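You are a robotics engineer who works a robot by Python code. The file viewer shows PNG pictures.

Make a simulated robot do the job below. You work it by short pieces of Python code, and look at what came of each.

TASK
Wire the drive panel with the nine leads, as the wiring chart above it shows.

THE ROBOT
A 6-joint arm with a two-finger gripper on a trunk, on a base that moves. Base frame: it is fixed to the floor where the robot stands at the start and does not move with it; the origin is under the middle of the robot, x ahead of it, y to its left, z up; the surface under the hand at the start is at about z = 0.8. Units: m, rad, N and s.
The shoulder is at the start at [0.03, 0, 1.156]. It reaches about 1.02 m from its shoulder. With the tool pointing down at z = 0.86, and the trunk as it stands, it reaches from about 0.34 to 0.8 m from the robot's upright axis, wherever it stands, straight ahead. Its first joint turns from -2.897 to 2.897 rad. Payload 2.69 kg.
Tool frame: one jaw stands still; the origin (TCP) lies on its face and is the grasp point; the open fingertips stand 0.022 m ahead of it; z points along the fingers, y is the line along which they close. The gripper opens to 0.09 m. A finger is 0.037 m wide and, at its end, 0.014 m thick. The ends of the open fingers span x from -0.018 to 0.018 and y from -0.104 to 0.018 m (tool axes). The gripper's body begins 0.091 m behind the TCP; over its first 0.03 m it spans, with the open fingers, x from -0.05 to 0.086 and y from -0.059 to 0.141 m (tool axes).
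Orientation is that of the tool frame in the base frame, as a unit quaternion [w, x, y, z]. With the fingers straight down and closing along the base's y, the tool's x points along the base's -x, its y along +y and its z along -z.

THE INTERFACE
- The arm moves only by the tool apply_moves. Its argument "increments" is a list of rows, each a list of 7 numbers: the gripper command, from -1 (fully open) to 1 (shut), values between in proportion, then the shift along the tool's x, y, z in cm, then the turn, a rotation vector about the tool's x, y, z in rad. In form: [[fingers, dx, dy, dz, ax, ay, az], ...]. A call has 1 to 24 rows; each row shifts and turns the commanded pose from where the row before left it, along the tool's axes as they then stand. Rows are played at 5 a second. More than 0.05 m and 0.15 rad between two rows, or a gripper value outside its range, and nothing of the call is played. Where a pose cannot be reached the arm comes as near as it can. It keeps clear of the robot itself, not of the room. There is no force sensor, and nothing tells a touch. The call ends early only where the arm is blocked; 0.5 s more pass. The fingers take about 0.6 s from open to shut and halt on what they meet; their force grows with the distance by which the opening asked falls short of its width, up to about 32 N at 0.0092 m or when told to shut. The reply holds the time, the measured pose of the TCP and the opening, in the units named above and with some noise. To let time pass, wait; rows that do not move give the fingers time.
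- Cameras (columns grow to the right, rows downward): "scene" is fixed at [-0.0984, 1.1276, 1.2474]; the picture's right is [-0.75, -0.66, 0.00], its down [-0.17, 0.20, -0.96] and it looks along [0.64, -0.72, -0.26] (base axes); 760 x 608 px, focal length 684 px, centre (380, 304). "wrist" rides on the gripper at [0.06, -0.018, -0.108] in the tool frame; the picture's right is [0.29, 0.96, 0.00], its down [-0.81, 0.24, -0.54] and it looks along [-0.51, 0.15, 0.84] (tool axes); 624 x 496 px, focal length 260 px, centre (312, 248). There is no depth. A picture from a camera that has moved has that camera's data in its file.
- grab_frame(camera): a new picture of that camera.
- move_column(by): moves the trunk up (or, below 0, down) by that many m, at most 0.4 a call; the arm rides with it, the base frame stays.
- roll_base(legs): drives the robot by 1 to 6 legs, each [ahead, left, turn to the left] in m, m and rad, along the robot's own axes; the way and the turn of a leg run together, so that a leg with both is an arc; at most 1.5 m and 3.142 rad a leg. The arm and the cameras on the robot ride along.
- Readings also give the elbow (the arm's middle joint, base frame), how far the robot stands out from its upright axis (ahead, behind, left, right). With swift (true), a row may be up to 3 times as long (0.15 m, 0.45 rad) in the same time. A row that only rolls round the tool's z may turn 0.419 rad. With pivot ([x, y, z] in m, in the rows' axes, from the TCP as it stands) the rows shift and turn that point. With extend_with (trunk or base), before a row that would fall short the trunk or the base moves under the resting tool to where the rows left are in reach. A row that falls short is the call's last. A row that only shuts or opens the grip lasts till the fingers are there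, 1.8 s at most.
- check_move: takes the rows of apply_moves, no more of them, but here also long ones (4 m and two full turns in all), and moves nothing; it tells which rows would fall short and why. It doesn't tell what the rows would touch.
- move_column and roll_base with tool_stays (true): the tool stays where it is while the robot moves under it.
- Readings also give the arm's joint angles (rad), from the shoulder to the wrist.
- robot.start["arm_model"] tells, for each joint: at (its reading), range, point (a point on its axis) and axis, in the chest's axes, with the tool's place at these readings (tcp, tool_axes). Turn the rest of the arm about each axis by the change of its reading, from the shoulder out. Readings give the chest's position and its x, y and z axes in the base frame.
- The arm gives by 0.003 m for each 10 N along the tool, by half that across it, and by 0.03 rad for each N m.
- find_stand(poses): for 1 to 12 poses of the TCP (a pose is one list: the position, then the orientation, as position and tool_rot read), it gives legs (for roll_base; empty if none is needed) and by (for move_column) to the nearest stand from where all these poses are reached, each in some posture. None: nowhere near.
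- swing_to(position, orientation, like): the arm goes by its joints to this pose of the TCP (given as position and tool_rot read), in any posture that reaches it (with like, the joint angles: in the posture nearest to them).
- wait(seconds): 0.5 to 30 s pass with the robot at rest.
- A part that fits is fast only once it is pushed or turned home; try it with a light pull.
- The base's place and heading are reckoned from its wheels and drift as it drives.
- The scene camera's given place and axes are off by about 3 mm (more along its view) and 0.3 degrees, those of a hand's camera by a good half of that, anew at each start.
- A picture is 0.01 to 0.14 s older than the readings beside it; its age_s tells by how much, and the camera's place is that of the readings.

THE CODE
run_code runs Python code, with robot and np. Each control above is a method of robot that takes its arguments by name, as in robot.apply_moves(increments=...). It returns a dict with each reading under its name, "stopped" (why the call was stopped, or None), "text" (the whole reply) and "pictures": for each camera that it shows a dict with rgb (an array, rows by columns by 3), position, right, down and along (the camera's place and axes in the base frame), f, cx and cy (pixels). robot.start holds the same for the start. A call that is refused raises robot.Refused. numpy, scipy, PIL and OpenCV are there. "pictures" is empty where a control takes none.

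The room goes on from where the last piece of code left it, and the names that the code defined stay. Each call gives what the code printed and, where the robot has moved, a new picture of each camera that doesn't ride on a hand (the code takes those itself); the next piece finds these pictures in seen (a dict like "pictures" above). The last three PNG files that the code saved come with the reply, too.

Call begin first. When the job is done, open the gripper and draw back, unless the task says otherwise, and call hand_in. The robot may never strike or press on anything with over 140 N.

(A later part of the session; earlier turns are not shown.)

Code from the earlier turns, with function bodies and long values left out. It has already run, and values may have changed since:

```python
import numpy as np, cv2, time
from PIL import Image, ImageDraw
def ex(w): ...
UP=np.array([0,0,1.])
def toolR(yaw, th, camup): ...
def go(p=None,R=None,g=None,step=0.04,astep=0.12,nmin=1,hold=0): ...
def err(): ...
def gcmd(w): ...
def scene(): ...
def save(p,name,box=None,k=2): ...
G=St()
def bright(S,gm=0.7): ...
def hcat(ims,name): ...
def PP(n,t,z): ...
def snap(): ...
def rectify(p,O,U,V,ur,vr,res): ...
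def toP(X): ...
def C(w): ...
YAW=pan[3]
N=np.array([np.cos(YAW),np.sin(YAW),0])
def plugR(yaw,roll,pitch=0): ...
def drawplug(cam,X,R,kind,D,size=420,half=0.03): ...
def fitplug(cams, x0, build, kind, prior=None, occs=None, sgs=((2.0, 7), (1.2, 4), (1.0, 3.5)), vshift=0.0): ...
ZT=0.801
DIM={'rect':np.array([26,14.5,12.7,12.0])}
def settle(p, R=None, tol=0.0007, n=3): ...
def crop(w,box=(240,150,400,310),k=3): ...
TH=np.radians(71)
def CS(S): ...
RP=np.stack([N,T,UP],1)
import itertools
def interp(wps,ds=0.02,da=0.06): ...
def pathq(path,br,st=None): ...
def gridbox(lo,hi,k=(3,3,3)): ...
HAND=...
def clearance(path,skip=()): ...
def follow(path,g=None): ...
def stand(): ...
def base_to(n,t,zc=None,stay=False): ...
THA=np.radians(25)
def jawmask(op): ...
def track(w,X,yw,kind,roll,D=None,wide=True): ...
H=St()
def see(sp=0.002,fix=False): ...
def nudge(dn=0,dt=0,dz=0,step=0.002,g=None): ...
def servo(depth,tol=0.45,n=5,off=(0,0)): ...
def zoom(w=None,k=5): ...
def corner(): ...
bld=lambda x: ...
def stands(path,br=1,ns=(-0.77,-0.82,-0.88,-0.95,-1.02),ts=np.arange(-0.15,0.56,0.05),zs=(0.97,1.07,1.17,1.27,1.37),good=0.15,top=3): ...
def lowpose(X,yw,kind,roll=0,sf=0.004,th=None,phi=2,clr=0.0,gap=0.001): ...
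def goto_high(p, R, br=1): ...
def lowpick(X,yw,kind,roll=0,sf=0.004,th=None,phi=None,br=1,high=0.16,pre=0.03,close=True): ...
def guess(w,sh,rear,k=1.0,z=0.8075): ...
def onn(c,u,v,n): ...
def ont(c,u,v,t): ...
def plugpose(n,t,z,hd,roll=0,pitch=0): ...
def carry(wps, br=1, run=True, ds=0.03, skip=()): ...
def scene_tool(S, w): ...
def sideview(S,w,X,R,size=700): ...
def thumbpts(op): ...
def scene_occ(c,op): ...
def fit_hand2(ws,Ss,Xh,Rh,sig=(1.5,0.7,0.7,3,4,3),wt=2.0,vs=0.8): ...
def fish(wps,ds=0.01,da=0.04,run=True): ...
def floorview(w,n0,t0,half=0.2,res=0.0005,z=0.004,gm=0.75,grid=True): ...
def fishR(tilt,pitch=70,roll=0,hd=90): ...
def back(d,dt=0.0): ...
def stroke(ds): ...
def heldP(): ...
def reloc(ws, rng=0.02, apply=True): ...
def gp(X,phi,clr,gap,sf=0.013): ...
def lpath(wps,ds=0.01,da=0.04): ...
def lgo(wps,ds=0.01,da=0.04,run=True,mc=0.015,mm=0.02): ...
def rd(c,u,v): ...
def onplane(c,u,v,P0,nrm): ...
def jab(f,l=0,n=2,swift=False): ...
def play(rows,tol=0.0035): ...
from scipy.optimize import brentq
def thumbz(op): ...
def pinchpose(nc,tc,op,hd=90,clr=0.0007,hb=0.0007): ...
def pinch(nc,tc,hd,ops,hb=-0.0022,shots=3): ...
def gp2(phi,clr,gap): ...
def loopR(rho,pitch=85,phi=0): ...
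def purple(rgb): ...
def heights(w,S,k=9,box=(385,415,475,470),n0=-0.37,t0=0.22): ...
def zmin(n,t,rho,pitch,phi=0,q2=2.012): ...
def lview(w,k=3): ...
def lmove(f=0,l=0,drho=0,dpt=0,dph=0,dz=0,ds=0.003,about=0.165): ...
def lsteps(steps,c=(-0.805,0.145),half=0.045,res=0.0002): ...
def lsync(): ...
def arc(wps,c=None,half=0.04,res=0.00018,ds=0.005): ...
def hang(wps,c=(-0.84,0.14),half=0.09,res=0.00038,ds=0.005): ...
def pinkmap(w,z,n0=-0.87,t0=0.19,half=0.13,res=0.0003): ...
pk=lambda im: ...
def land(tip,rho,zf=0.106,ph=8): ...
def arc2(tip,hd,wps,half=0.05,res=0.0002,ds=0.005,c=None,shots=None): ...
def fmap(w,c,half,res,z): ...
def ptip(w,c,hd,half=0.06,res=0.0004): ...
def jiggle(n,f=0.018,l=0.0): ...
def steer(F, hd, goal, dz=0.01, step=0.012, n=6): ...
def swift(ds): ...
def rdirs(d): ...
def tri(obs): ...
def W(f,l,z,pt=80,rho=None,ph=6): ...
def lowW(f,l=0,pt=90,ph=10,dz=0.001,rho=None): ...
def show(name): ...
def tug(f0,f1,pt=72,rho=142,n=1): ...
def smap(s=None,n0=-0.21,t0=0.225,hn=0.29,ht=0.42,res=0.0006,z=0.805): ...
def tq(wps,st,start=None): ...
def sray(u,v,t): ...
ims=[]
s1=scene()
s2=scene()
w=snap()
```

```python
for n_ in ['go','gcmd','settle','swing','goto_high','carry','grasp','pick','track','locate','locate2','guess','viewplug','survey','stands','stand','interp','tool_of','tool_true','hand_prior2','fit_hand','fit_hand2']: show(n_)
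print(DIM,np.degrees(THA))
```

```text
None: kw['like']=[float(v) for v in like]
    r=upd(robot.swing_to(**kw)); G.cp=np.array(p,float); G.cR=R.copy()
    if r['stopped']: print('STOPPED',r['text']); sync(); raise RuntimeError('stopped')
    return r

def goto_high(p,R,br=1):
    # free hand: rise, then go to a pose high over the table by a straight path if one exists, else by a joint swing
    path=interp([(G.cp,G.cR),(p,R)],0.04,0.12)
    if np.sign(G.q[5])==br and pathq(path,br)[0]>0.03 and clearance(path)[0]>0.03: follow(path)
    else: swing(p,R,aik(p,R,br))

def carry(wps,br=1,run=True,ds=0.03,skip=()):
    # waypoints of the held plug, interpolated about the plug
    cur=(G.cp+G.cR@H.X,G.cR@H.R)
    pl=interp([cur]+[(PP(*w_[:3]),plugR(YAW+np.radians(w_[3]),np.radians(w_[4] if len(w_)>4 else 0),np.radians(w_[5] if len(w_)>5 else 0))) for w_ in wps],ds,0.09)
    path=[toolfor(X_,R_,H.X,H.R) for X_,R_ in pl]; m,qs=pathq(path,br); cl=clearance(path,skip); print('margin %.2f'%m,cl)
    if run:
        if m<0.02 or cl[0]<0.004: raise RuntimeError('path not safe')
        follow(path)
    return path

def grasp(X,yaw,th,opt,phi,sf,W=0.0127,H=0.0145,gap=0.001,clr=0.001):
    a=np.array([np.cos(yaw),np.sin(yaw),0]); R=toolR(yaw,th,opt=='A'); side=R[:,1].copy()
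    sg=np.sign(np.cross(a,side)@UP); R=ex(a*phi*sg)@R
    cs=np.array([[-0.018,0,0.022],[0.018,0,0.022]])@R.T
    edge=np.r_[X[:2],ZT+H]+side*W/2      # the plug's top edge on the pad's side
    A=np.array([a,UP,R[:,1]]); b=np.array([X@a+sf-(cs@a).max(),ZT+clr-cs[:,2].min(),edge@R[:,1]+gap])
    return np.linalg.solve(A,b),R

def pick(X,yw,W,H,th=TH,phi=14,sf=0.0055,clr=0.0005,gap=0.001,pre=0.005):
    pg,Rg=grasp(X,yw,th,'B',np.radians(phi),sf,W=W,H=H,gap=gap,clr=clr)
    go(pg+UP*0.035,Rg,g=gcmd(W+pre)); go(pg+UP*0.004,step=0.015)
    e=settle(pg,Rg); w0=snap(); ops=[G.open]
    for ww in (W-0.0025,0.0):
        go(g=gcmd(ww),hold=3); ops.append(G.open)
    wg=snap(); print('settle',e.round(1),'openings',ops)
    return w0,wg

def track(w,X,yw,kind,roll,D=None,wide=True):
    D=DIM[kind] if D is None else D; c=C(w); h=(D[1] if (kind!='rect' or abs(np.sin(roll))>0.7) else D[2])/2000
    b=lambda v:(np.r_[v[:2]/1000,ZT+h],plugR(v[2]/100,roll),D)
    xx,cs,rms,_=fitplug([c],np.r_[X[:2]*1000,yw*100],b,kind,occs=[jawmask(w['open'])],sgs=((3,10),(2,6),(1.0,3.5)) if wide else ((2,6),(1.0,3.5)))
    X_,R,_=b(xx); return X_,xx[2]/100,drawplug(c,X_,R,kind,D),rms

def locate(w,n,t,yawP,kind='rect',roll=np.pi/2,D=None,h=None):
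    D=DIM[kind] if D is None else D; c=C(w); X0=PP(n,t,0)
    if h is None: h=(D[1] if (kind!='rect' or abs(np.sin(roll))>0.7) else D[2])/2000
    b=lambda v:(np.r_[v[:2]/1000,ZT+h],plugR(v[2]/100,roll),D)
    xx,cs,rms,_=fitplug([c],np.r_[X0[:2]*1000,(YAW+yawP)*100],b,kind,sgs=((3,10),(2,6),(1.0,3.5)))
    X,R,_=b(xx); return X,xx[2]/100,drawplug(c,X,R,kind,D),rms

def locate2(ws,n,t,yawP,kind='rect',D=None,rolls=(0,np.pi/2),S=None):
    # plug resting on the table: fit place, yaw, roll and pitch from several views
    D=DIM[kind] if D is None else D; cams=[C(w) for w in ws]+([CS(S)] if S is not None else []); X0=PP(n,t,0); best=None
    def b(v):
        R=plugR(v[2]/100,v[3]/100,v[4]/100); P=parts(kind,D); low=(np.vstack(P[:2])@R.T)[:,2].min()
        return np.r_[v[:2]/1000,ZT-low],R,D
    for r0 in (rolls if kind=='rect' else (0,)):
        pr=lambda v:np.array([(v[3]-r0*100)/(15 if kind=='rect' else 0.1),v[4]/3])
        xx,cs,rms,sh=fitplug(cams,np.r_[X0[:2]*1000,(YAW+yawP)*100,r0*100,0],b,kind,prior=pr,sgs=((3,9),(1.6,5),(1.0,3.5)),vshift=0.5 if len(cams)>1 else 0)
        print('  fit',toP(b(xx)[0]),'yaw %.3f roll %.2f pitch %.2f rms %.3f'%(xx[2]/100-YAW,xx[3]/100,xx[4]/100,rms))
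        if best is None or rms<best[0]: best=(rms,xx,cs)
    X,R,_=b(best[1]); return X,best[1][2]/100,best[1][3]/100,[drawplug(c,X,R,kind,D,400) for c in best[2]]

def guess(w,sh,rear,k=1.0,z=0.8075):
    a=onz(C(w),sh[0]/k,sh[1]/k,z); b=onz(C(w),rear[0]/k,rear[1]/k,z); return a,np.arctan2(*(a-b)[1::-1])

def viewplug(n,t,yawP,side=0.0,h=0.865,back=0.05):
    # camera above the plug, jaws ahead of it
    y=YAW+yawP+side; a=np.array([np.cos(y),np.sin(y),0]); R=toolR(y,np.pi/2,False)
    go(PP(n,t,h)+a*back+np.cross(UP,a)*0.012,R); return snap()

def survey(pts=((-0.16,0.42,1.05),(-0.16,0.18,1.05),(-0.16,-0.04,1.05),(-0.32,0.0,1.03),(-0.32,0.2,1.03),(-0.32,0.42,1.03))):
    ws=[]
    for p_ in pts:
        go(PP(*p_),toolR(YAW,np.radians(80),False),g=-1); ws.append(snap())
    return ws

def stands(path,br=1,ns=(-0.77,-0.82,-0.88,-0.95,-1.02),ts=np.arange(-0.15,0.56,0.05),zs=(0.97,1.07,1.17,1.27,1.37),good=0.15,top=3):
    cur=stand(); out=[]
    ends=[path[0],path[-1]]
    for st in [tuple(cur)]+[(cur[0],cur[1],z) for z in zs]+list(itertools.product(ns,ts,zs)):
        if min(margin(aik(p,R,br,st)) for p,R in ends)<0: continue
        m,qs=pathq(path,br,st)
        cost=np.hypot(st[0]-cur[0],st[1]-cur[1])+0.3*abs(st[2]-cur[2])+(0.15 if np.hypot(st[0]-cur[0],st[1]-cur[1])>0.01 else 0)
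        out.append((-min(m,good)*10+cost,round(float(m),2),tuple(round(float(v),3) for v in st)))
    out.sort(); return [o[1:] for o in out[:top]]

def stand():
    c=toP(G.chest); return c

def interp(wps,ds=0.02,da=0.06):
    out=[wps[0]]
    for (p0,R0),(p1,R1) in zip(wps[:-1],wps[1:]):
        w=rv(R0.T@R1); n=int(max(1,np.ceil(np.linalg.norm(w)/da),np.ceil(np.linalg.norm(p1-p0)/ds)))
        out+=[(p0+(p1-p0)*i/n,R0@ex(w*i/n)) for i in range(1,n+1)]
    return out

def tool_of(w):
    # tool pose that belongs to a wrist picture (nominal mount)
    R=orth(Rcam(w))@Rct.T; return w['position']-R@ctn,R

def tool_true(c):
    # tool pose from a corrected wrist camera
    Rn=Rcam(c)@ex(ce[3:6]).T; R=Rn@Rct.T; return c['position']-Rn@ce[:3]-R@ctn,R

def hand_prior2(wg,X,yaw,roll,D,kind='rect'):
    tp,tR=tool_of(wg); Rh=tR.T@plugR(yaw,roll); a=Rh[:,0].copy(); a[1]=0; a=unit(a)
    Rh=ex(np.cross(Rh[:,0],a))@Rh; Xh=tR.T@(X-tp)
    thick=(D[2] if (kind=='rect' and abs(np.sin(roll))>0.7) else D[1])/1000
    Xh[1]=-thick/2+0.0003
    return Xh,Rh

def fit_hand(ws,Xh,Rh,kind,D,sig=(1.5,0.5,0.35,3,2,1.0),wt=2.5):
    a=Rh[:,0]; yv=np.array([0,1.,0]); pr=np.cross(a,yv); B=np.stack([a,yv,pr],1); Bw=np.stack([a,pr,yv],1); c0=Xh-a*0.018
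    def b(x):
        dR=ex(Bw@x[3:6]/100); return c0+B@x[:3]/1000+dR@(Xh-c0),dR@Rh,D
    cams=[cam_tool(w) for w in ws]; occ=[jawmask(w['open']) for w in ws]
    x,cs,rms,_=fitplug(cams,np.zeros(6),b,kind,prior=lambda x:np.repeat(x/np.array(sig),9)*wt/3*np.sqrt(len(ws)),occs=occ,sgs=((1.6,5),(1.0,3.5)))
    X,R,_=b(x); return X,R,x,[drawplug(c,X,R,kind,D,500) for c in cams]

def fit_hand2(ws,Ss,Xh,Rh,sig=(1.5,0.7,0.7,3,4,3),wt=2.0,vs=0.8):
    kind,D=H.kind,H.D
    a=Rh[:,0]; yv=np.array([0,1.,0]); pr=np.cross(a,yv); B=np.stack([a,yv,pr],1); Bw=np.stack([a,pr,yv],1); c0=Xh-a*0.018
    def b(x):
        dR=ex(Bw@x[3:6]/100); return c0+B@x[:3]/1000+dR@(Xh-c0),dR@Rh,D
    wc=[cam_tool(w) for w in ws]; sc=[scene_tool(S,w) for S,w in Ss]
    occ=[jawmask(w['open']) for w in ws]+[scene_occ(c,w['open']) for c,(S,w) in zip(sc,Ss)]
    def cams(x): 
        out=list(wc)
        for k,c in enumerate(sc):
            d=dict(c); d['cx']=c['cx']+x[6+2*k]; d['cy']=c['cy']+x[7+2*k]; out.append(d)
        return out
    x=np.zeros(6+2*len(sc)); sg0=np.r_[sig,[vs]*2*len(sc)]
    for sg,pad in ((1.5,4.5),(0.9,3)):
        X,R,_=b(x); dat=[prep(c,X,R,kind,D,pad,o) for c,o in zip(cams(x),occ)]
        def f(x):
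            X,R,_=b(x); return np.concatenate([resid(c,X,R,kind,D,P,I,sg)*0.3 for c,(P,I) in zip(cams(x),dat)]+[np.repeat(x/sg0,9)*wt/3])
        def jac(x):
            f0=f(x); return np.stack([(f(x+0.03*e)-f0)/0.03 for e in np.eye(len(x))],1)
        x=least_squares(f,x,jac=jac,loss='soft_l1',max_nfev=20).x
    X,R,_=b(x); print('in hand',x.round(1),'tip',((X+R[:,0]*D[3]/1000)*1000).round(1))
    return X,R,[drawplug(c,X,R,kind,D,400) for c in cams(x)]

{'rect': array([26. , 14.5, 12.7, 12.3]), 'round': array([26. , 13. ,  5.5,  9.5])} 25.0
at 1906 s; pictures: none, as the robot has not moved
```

```python
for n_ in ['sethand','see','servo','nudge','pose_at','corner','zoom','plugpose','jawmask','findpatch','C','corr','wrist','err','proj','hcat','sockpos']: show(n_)
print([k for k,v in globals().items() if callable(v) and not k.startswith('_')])
print(toP(np.array([-0.0984,1.1276,1.2474])), RP if 'RP' in globals() else None)
```

```text
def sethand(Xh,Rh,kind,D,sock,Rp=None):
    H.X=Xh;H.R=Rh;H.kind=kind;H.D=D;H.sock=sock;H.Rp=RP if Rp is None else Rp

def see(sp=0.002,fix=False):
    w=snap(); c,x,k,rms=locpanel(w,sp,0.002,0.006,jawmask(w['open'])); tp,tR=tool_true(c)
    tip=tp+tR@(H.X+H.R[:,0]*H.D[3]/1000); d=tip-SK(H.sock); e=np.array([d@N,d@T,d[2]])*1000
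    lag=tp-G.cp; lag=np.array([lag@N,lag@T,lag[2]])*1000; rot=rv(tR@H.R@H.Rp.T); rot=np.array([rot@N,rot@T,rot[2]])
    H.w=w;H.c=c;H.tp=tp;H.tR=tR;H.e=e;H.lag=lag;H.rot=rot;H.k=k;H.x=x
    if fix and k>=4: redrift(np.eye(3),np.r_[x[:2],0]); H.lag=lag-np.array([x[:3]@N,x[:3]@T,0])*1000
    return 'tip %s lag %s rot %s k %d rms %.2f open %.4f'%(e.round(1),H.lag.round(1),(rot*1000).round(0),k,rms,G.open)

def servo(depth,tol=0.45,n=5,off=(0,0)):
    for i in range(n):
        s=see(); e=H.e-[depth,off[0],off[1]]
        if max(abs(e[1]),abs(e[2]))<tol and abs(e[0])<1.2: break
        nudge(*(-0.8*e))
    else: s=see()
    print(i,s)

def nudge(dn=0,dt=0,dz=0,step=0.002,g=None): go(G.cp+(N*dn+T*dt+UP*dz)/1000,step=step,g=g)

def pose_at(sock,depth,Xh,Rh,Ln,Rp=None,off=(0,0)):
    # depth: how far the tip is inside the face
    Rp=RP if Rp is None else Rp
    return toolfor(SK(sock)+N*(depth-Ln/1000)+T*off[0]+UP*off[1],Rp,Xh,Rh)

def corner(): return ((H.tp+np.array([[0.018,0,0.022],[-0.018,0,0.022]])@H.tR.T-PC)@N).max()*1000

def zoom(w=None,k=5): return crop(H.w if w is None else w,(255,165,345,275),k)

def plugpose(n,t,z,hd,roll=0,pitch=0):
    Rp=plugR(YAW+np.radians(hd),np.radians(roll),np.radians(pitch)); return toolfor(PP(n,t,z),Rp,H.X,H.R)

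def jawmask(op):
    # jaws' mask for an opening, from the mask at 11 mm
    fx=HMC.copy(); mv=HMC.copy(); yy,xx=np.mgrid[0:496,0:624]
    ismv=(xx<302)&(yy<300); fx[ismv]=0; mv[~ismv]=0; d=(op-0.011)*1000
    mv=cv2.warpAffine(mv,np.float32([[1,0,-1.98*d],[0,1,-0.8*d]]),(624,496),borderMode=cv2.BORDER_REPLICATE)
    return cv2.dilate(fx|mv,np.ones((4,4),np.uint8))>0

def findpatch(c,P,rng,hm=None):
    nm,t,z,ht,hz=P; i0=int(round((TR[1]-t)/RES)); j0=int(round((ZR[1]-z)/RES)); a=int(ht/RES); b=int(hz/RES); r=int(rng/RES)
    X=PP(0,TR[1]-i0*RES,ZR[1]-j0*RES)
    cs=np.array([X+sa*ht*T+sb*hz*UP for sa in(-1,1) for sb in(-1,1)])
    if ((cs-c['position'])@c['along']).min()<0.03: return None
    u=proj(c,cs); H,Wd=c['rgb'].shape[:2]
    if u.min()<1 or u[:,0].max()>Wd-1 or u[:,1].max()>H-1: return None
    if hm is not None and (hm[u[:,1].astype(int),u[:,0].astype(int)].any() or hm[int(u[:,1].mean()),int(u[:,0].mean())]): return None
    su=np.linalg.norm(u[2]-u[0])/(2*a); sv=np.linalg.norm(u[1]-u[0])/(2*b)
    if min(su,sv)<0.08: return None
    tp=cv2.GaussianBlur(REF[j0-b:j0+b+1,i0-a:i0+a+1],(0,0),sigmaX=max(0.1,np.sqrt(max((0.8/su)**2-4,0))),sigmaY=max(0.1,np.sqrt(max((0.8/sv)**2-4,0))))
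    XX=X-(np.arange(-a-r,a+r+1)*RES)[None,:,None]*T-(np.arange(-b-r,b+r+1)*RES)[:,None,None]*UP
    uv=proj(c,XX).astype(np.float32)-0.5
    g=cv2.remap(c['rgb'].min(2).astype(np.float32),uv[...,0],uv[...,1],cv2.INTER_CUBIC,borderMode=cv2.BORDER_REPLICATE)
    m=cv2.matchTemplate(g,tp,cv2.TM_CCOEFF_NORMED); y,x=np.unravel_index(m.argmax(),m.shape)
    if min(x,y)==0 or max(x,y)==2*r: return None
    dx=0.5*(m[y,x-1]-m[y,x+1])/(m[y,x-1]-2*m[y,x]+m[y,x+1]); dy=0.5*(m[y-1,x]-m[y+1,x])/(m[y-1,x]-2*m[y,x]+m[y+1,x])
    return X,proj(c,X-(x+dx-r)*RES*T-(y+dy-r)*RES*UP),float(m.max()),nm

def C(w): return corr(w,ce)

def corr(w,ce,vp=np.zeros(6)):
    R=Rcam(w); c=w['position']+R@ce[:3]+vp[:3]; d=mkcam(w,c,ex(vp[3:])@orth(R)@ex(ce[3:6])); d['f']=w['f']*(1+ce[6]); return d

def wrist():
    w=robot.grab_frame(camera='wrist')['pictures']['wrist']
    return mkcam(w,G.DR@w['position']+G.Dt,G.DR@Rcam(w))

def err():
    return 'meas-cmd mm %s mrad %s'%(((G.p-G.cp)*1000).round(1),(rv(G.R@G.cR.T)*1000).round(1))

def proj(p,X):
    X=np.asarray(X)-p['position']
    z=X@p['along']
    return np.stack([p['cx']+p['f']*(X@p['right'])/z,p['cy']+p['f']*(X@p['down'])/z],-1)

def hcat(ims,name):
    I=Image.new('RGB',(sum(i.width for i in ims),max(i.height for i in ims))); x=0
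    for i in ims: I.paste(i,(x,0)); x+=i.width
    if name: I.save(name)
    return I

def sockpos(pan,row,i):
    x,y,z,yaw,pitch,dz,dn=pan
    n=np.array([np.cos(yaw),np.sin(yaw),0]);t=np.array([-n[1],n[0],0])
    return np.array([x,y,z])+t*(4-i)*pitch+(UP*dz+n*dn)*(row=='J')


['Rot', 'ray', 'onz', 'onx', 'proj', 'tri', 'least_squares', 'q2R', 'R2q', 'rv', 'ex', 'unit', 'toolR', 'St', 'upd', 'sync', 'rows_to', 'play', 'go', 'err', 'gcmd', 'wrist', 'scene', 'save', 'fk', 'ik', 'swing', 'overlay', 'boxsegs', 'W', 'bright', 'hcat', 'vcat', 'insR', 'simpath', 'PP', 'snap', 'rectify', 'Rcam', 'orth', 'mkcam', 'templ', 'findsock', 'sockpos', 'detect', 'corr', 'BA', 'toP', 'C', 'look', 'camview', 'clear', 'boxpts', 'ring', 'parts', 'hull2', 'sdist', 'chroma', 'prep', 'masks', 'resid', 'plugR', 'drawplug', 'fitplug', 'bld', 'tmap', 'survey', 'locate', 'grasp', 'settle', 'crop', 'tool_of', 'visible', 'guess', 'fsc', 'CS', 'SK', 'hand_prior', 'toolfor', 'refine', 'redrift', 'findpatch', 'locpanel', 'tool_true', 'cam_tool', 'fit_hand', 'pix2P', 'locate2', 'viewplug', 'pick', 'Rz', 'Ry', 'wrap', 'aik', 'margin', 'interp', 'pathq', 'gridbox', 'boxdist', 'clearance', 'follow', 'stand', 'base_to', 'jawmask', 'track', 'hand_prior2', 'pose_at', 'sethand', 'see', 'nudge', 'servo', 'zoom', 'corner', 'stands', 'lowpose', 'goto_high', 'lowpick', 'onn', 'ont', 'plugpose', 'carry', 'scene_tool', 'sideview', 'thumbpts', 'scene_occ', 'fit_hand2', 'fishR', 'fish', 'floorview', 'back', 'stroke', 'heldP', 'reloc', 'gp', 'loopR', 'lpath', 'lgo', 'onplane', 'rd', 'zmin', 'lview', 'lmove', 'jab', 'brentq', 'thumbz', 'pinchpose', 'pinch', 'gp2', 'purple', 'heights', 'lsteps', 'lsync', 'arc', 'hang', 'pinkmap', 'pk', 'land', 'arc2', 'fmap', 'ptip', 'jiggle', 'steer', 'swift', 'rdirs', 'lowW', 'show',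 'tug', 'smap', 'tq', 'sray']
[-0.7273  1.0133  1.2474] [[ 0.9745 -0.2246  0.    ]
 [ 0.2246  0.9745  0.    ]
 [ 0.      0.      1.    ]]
at 1906 s; pictures: none, as the robot has not moved
```

```python
def tview(s,plane,off,ur,vr,res=0.0004):
    R=G.R; U={'xz':R[:,0],'yz':R[:,1]}[plane]; Wn={'xz':R[:,1],'yz':R[:,0]}[plane]
    im=rectify(bright(CS(s),0.65),G.p+Wn*off,U,-R[:,2],ur,vr,res); I=Image.fromarray(im); d=ImageDraw.Draw(I)
    for u in np.arange(np.ceil(ur[0]*50)/50,ur[1],0.02):
        for v in np.arange(np.ceil(vr[0]*50)/50,vr[1],0.02):
            x_=(u-ur[0])/res; y_=(vr[1]-v)/res; d.line([x_-2,y_,x_+2,y_],fill='red' if abs(u)<1e-6 or abs(v)<1e-6 else 'white'); d.line([x_,y_-2,x_,y_+2],fill='red' if abs(u)<1e-6 or abs(v)<1e-6 else 'white')
        d.text(((u-ur[0])/res-8,2),'%d'%round(u*1000),fill='white')
    for v in np.arange(np.ceil(vr[0]*50)/50,vr[1],0.02): d.text((2,(vr[1]-v)/res-5),'%d'%round(-v*1000),fill='white')
    return I
def tR_(rho,pt=90): return toolR(YAW+np.radians(rho+180),np.radians(pt),True)
go(PP(-0.33,0.45,1.02),tR_(-60,90),g=gcmd(0.013)); wa=snap()
go(PP(-0.30,0.27,1.0),tR_(-90,90)); w1=snap(); go(PP(-0.28,0.25,1.0),tR_(-75,110)); w2=snap(); reloc([w1,w2])
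go(PP(-0.42,0.50,1.05),tR_(-61,90)); s=scene(); I2=tview(s,'yz',0.0,(-0.09,0.17),(-0.04,0.33))
go(PP(-0.44,0.51,1.05),tR_(29,90)); s=scene(); I1=tview(s,'xz',0.0,(-0.11,0.12),(-0.04,0.33)); I3=tview(s,'xz',0.11,(-0.11,0.12),(-0.04,0.33))
hcat([I1,I3,I2],'m.png')
```

```text
drift mm [-1.6  1.1] mrad 13.3 [14, 7] [ 0.   0.3  0.5 -1.6 -0.6  1.  -0.  -0.3  0.5 -0.5 -0.8 -0.6]
at 1919 s; pictures: scene, m.png
```

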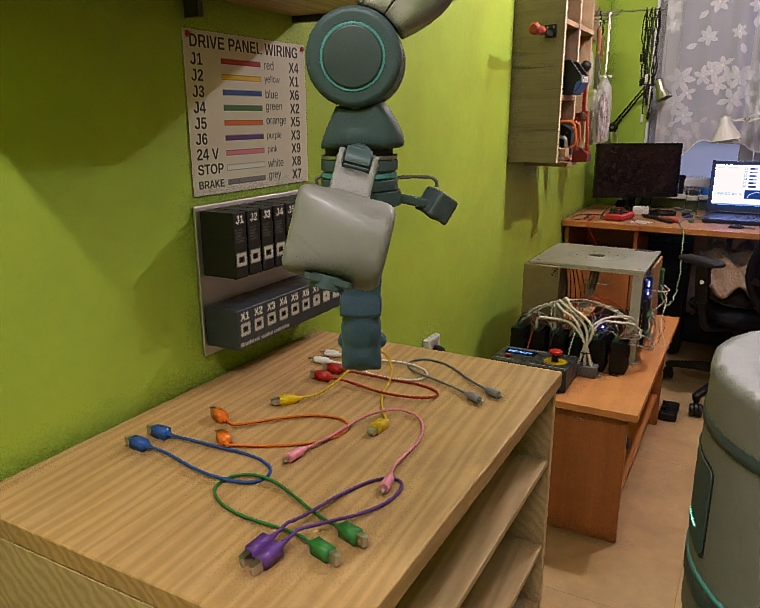

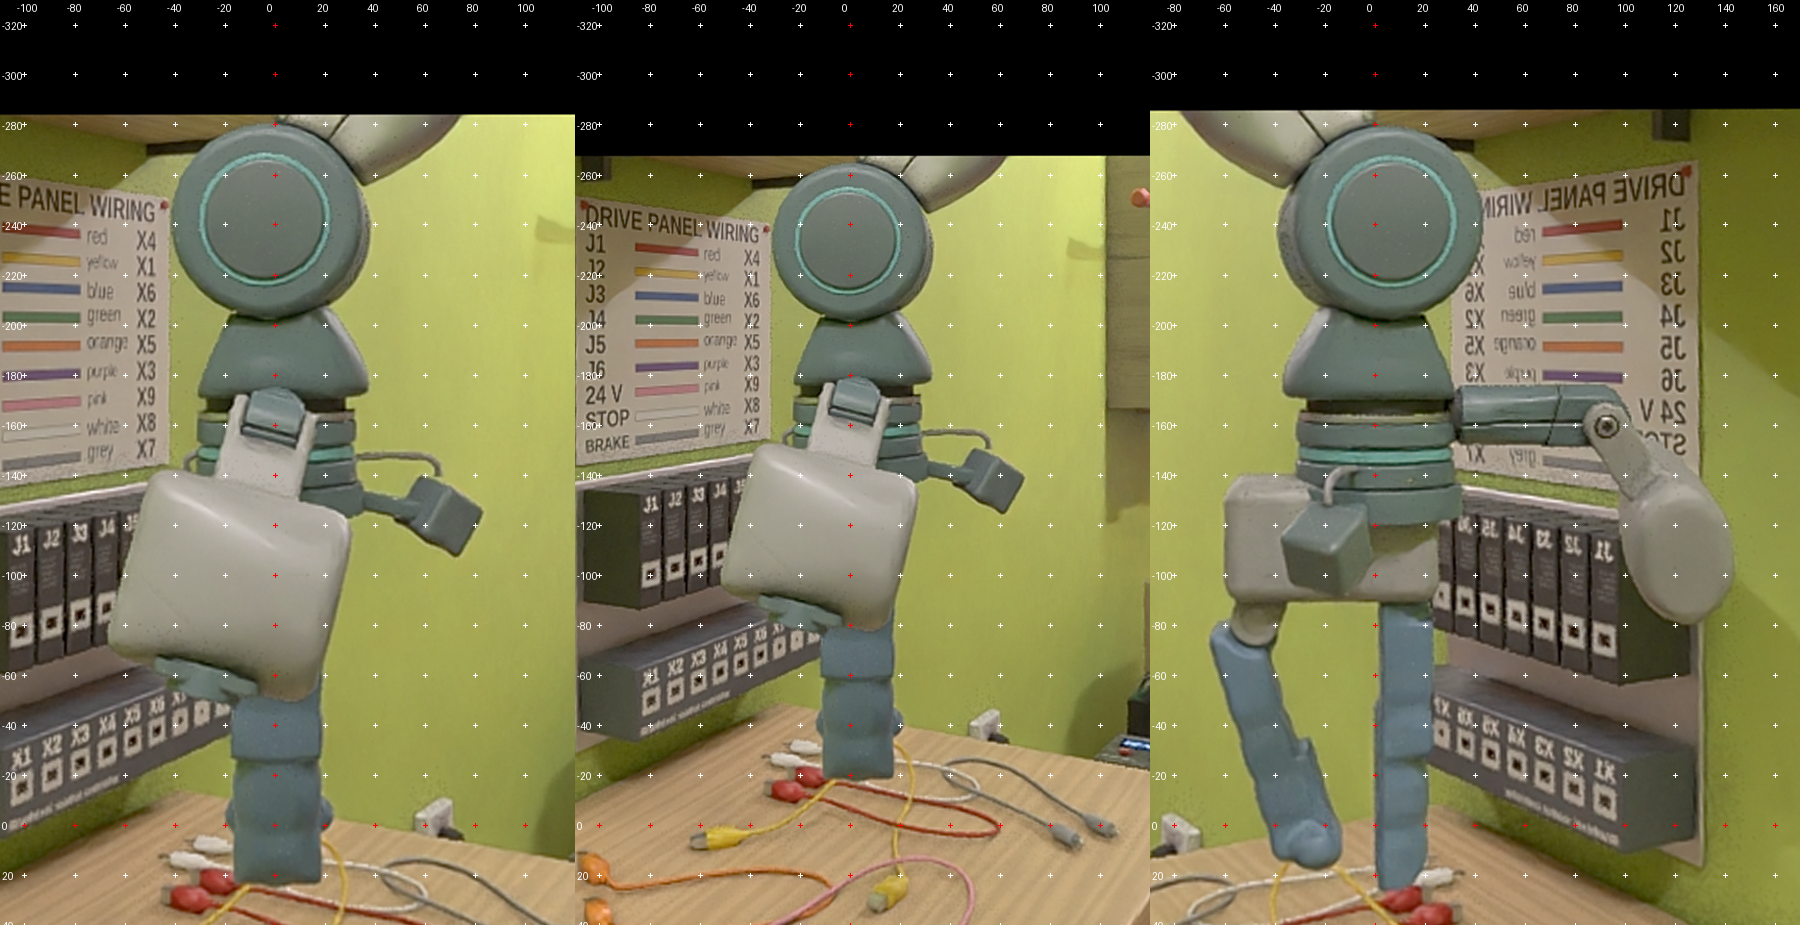

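```python
HAND['body']=gridbox([-0.029,-0.061,-0.14],[0.029,0.027,-0.089]) if 'gridbox' in globals() else HAND['body']
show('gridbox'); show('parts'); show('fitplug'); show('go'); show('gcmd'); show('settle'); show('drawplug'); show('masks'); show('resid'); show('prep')
print(TH, {k:v.shape for k,v in HAND.items()})
```

```text
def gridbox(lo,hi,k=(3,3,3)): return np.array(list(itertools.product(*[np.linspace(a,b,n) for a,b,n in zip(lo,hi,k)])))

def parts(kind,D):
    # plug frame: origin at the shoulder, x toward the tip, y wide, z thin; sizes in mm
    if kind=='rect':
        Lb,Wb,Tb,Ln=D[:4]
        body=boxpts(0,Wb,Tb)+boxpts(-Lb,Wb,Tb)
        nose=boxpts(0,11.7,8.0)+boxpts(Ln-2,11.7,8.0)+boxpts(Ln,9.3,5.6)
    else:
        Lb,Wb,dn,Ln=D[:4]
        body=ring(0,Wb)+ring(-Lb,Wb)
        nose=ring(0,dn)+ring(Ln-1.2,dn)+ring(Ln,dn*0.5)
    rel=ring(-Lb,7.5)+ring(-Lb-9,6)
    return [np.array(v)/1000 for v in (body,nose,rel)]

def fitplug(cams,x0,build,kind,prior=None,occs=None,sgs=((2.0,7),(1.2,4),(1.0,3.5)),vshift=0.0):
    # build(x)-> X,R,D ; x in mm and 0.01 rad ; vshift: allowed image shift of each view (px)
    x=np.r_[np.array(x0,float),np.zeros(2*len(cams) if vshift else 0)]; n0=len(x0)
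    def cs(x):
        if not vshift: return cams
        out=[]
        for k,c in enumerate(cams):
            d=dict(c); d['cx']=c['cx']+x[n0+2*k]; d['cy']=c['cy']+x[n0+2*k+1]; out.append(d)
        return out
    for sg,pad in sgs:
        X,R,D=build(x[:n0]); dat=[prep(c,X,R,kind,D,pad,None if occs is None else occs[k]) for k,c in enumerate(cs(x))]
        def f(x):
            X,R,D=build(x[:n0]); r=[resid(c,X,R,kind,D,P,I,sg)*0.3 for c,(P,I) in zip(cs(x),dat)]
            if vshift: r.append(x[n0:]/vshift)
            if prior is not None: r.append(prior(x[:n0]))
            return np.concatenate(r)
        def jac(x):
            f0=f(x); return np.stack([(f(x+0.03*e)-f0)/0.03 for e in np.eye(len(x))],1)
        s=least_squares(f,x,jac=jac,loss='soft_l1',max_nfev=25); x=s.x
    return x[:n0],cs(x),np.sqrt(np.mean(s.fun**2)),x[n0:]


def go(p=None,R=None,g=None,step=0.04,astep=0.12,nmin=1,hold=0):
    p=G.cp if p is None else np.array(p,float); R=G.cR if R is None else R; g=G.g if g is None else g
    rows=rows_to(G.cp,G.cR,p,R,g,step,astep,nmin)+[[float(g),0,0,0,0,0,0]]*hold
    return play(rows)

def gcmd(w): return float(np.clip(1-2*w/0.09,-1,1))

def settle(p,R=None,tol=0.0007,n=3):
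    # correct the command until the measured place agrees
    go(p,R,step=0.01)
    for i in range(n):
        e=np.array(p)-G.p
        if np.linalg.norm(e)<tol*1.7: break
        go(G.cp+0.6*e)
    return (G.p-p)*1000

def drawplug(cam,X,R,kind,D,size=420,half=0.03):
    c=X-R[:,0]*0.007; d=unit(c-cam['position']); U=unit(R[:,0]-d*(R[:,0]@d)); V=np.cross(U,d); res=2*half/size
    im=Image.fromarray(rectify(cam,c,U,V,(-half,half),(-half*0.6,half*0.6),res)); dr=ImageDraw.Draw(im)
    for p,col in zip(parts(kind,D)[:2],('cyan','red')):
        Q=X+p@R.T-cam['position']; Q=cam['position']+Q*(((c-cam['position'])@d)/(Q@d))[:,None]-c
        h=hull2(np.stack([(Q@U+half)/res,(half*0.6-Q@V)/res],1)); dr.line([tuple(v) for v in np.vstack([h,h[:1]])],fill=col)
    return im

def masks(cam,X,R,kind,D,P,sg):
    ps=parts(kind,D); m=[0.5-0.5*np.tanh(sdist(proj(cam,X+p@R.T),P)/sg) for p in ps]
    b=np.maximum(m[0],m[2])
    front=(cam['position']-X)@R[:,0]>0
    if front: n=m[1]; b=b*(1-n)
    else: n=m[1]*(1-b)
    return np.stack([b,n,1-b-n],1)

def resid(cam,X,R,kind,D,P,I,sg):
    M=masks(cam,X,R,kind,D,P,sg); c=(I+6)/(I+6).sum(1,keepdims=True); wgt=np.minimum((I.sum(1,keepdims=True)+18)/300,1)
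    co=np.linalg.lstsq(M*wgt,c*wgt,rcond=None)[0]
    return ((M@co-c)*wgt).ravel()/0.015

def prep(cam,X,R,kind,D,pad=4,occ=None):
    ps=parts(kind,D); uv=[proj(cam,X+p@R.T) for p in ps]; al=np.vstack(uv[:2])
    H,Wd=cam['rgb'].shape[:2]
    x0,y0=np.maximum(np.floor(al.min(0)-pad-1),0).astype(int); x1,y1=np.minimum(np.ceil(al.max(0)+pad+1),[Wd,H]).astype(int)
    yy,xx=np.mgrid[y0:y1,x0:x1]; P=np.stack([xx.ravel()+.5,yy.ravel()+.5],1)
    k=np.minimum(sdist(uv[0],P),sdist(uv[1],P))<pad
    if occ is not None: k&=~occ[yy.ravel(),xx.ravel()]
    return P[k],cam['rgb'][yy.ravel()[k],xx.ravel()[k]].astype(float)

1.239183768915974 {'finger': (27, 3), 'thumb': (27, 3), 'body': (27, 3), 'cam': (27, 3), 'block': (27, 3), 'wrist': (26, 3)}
at 1919 s; pictures: none, as the robot has not moved
```

```python
HAND['finger']=gridbox([-0.018,0,-0.09],[0.018,0.02,0.022],(3,2,7))
HAND['thumb']=np.vstack([gridbox([-0.019,-0.045,-0.01],[0.019,-0.013,0.012],(3,3,2)),gridbox([-0.019,-0.068,-0.08],[0.019,-0.04,-0.06],(3,2,2))])
HAND['block']=np.vstack([gridbox([-0.05,0.097,-0.105],[0.02,0.143,-0.085],(3,3,2)),gridbox([-0.038,0.097,-0.155],[0.028,0.14,-0.135],(3,3,2))])
HAND['flange']=np.array([[0.037*np.cos(a_),0.037*np.sin(a_),z_] for a_ in np.arange(0,6.28,0.524) for z_ in (-0.12,-0.16,-0.2)])
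dirs=np.array([v for v in itertools.product((-1,0,1),repeat=3) if any(v)],float); HAND['wrist']=np.array([0,0,-0.238])+0.066*dirs/np.linalg.norm(dirs,axis=1)[:,None]
go(PP(-0.42,0.33,1.06),tR_(0,95),g=gcmd(0.03))
base_to(-0.785,0.10,1.1); print(stand(),toP(G.p))
def relook(apply=True):
    c=stand(); t0=float(np.clip(c[1],-0.1,0.2)); ws=[]
    for dt,rho in ((0.10,-80),(0.06,-100)):
        p,R=PP(-0.27,t0+dt,1.0),tR_(rho,100); goto_high(p,R); ws.append(snap())
    return reloc(ws,apply=apply)
relook()
ws=[]
for n_,t_,y_,th_ in [(-0.085,-0.008,0,62),(-0.075,-0.03,-25,62)]:
    p,R=PP(n_,t_,0.872),toolR(YAW+np.radians(y_),np.radians(th_),False); print(clearance([(p,R)]),pathq([(p,R)],1))
    go(p+UP*0.05-N*0.03,R,g=gcmd(0.06)); go(p); ws.append(snap())
hcat([crop(x,(130,90,430,340),3) for x in ws],'w.png')
```

```text
[-0.7852  0.0995  1.0997] [-0.3178  0.1025  0.9573]
drift mm [ 0.3 -1.3] mrad 1.3 [15, 23] [ 0.2 -0.1  0.1  0.1 -0.2  0.2 -0.2  0.1  0.  -2.6 -1.  -0.1]
(0.0431, 'finger/table') (np.float64(0.08029378038246482), [array([ 0.1818,  0.7865,  0.    ,  1.7149,  0.5262,  0.1803, -0.6879])])
(0.0107, 'block/panel') (np.float64(0.14258999199436703), [array([ 0.1288,  0.812 ,  0.    ,  1.6557, -0.6117,  0.2426,  0.8627])])
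at 1937 s; pictures: scene, w.png
```

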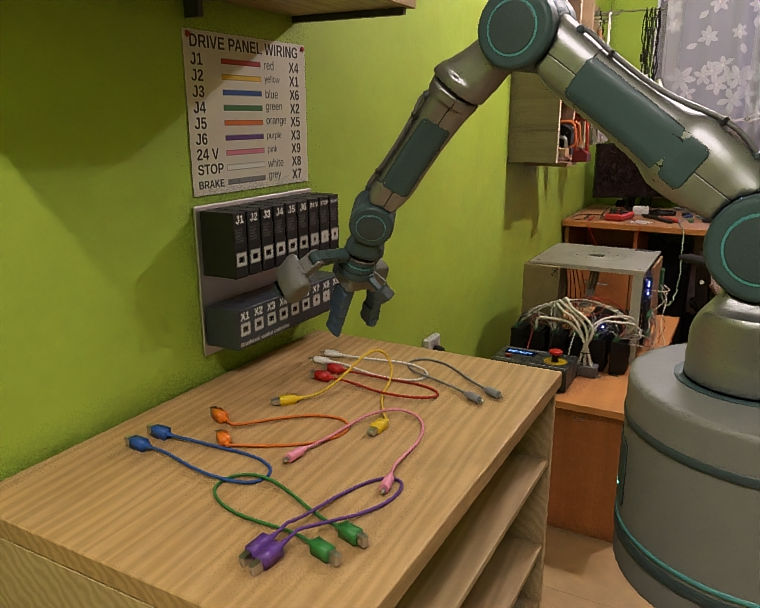

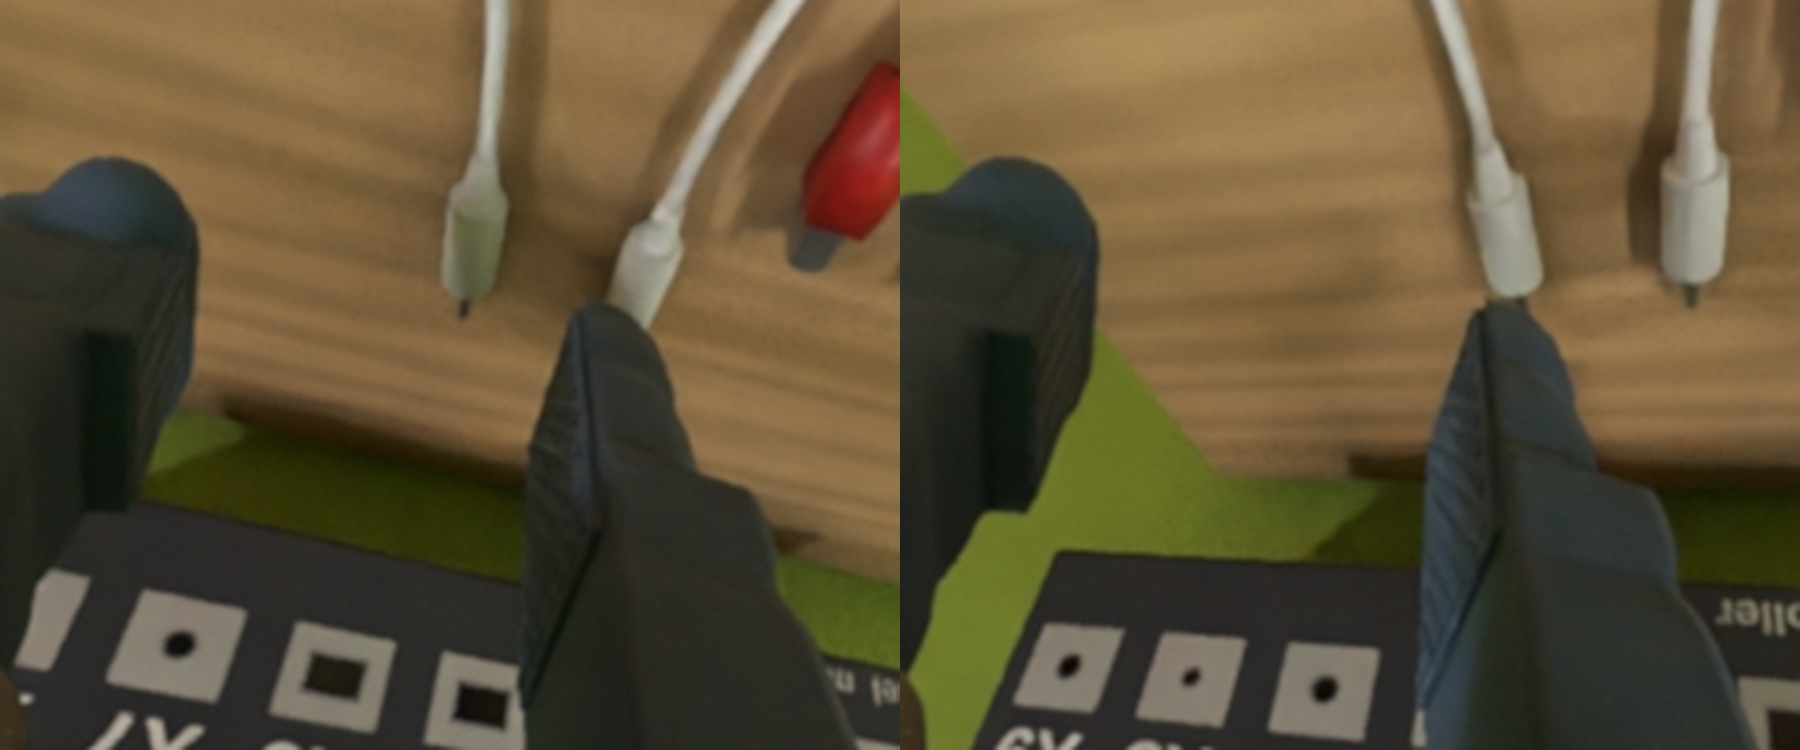

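```python
def chk(wps,br=1,mc=0.008,mm=0.03,skip=(),ds=0.02,da=0.06,quiet=False):
    path=interp([(G.cp,G.cR)]+list(wps),ds,da); m,qs=pathq(path,br); cl=clearance(path[1:],skip)
    if not quiet or m<mm or cl[0]<mc: print('margin %.2f'%m,cl)
    if m<mm or cl[0]<mc: raise RuntimeError('path not safe')
    return path
def sgo(*wps,g=None,ds=0.03,da=0.1,**k):
    return follow(chk(wps,ds=ds,da=da,quiet=True,**k),g)
def topview(w,n0,t0,half=0.05,res=0.0002,z=0.8075,grid=False): return floorview(w,n0,t0,half,res,z,0.85,grid)
sgo((G.cp-N*0.03+UP*0.03,G.cR))
p,R=PP(-0.085,-0.03,0.91),toolR(YAW+np.radians(12),np.radians(85),False); sgo((p,R),mm=0.0); ws.append(snap())
hcat([topview(x,-0.05,-0.008) for x in ws],'f.png')
DW=np.array([26,13,3.5,14.0]); X0=PP(-0.042,-0.027,0)
b=lambda v:(np.r_[v[:2]/1000,ZT+v[4]/2000],plugR(v[2]/100,0),v[3:7])
xx,cs_,rms,sh=fitplug([C(x) for x in ws],np.r_[X0[:2]*1000,YAW*100,DW],b,'round',occs=[jawmask(x['open']) for x in ws],sgs=((3,9),(1.6,5),(1.0,3.5)),vshift=0.5)
X,R,D=b(xx); print(toP(X),xx[2]/100-YAW,D,rms); hcat([drawplug(c,X,R,'round',D,500) for c in cs_],'w.png')
```

```text
[-0.0481 -0.0284  0.8075] 0.04919081832673328 [ 25.9686  13.0847 112.5346 -44.2347] 0.27999551276932255
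at 1940 s; pictures: scene, f.png, w.png
```

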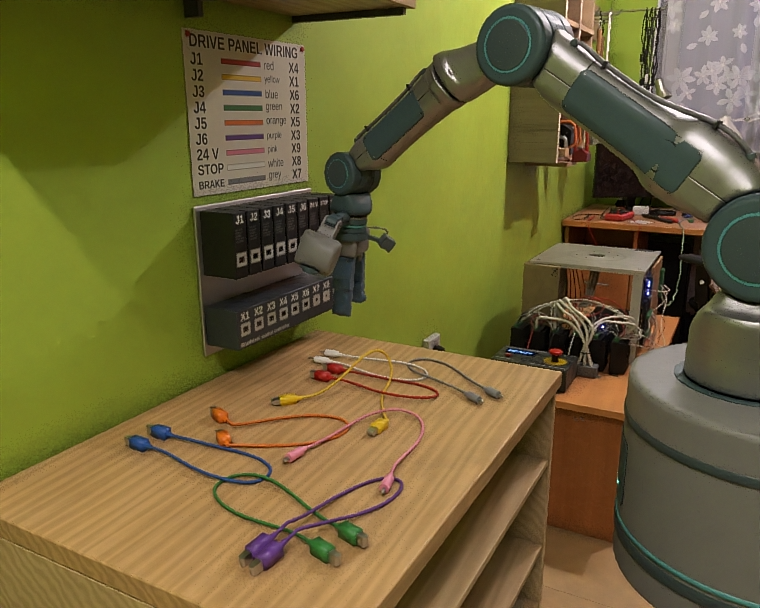

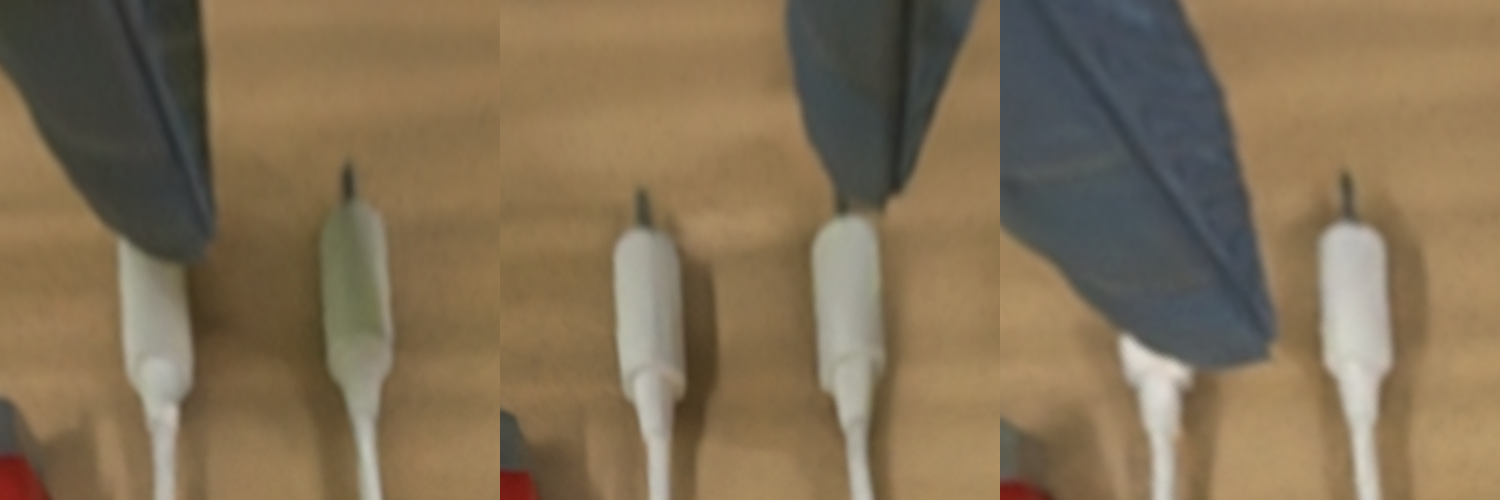

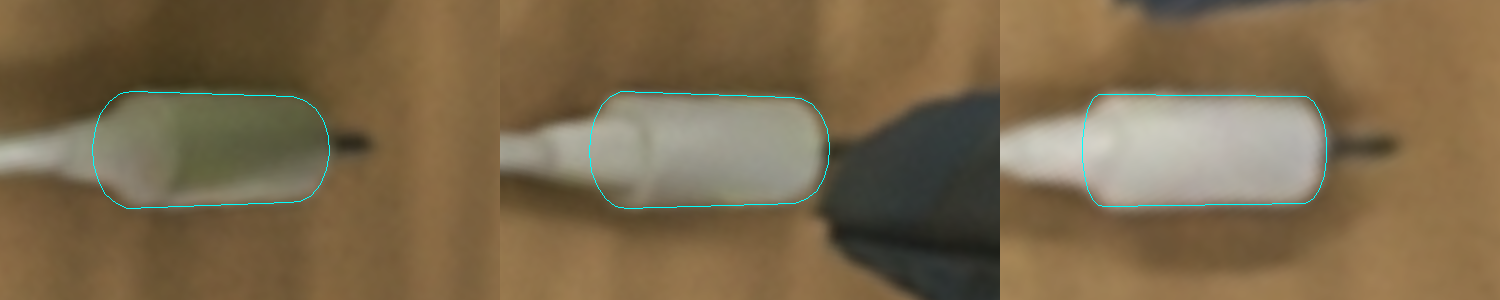

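```python
DIM['jack']=np.array([26,13,3.5,12.5])
def dims(kind,roll):
    D=DIM[kind]
    if kind!='rect': return D[1]/1000,D[1]/1000
    return (D[2]/1000,D[1]/1000) if abs(np.sin(roll))>0.7 else (D[1]/1000,D[2]/1000)
def thumbends(op): 
    return np.array([[s_*0.0115,-(op+0.0095),thumbz(op)-0.0015] for s_ in (-1,1)])
def gpose(X,yw,kind,roll,th,opt,phi,sf,gap=0.001,clr=0.0007,op=None,hb=0.0005):
    # tool pose at a plug on the table; phi None: as large as the thumb (at opening op) allows
    Wd,Hh=dims(kind,roll); a=np.array([np.cos(yw),np.sin(yw),0]); R0=toolR(yw,np.radians(th),opt=='A'); side=R0[:,1].copy(); sg=np.sign(np.cross(a,side)@UP)
    cs0=np.array([[-0.018,0,0.022],[0.018,0,0.022]]); op=Wd if op is None else op
    def low(ph):
        R=ex(a*ph*sg)@R0; return (cs0@R.T)[:,2].min(),(thumbends(op)@R.T)[:,2].min()-0.0095
    ph=brentq(lambda ph:low(ph)[1]-hb-low(ph)[0]+clr,-0.5,0.9) if phi is None else np.radians(phi)
    R=ex(a*ph*sg)@R0; cs=cs0@R.T; lf_,lt_=low(ph); z=ZT+max(clr-lf_,hb-lt_)
    edge=np.r_[X[:2],ZT+Hh]+side*Wd/2 if kind=='rect' else np.r_[X[:2],ZT+Wd/2]+R[:,1]*Wd/2
    p=np.linalg.solve(np.array([a,UP,R[:,1]]),np.array([X@a+sf-(cs@a).max(),z,edge@R[:,1]+gap])); return p,R,np.degrees(ph)
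def approach(X,yw,kind,roll,GP,steps,tolX=0.012):
    ims=[];Xs=[]
    for dz,op,gap in steps:
        pg,Rg,_=GP(X,yw,gap,op); go(pg+UP*dz,Rg,g=gcmd(op),step=0.025 if dz>0.03 else 0.01,hold=1); w_=snap()
        Xn,ywn,im,rms=track(w_,X,yw,kind,roll); ims.append(im); print(dz,toP(Xn),round(np.degrees(ywn-YAW),1),round(rms,2),err())
        if np.linalg.norm(Xn-X)>tolX or abs(ywn-yw)>0.25:
            hcat(ims,'f.png'); save(w_,'w.png',(100,50,520,400),2); raise RuntimeError('plug moved or lost')
        X,yw=Xn,ywn; Xs.append(X)
    if len(Xs)>1 and np.linalg.norm(Xs[-1]-Xs[-2])<0.003: X=(Xs[-1]+Xs[-2])/2
    return X,yw,ims
def hipick(X,yw,kind,roll=0,th=88,opt='B',sf=0.004,high=0.12,pre=0.022,sq=0.005,lift=0.02,mc=0.008):
    Wd,Hh=dims(kind,roll); GP=lambda X,yw,gap,op:gpose(X,yw,kind,roll,th,opt,None,sf,gap,op=min(op,Wd+0.005))
    pg,Rg,ph=GP(X,yw,0.003,pre); cl=clearance(interp([(pg+UP*high,Rg),(pg,Rg)]),('finger','thumb')); m=pathq(interp([(pg+UP*high,Rg),(pg,Rg)]),1)[0]; print('phi %.1f margin %.2f'%(ph,m),cl)
    if cl[0]<mc or m<0.02: raise RuntimeError('not safe')
    if high: goto_high(pg+UP*high,Rg,1)
    X,yw,ims=approach(X,yw,kind,roll,GP,((0.05,pre+0.006,0.004),(0.02,pre,0.003)))
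    pg,Rg,ph=GP(X,yw,0.0015,Wd+0.005); go(pg+UP*0.004,Rg,g=gcmd(Wd+0.005),step=0.008); e=settle(pg,Rg); w0=snap()
    pg,Rg,ph=gpose(X,yw,kind,roll,th,opt,None,sf,0.0005,op=Wd+0.0005); go(pg+G.cp-G.p if False else pg,Rg,g=gcmd(Wd+0.0005),astep=0.03,nmin=3,hold=1); ops=[G.open]
    go(g=gcmd(Wd-sq),hold=3); ops.append(G.open); wg=snap()
    tp,tR=G.cp.copy(),G.cR.copy(); H.X=tR.T@(X-tp); H.R=tR.T@plugR(yw,roll); H.kind=kind; H.D=DIM[kind]; H.z0=X[2]
    if lift: go(G.cp+UP*lift,step=0.007)
    w1=snap(); ops.append(G.open); print('settle',e.round(1),'phi %.1f'%ph,'openings',ops)
    hcat(ims,'f.png'); hcat([crop(w_,(225,170,355,300),4) for w_ in (w0,wg,w1)],'w.png')
XW=PP(-0.0481,-0.0284,0.8075); yW=YAW+0.049
hipick(XW,yW,'jack',th=84,lift=0.012)
```

```text
phi 15.6 margin 0.82 (0.0206, 'wrist/panel')
0.05 [-0.0494 -0.0271  0.8075] 4.1 0.14 meas-cmd mm [-0.7 -1.4 -1.7] mrad [ 0.2  0.1 -3.9]
0.02 [-0.0489 -0.0286  0.8075] 2.4 0.25 meas-cmd mm [-0.8 -0.1 -1. ] mrad [ 0.9  3.1 -2.9]
settle [0.5 0.9 0.1] phi 20.8 openings [0.0132, 0.008, 0.008]
at 1949 s; pictures: scene, f.png, w.png
```

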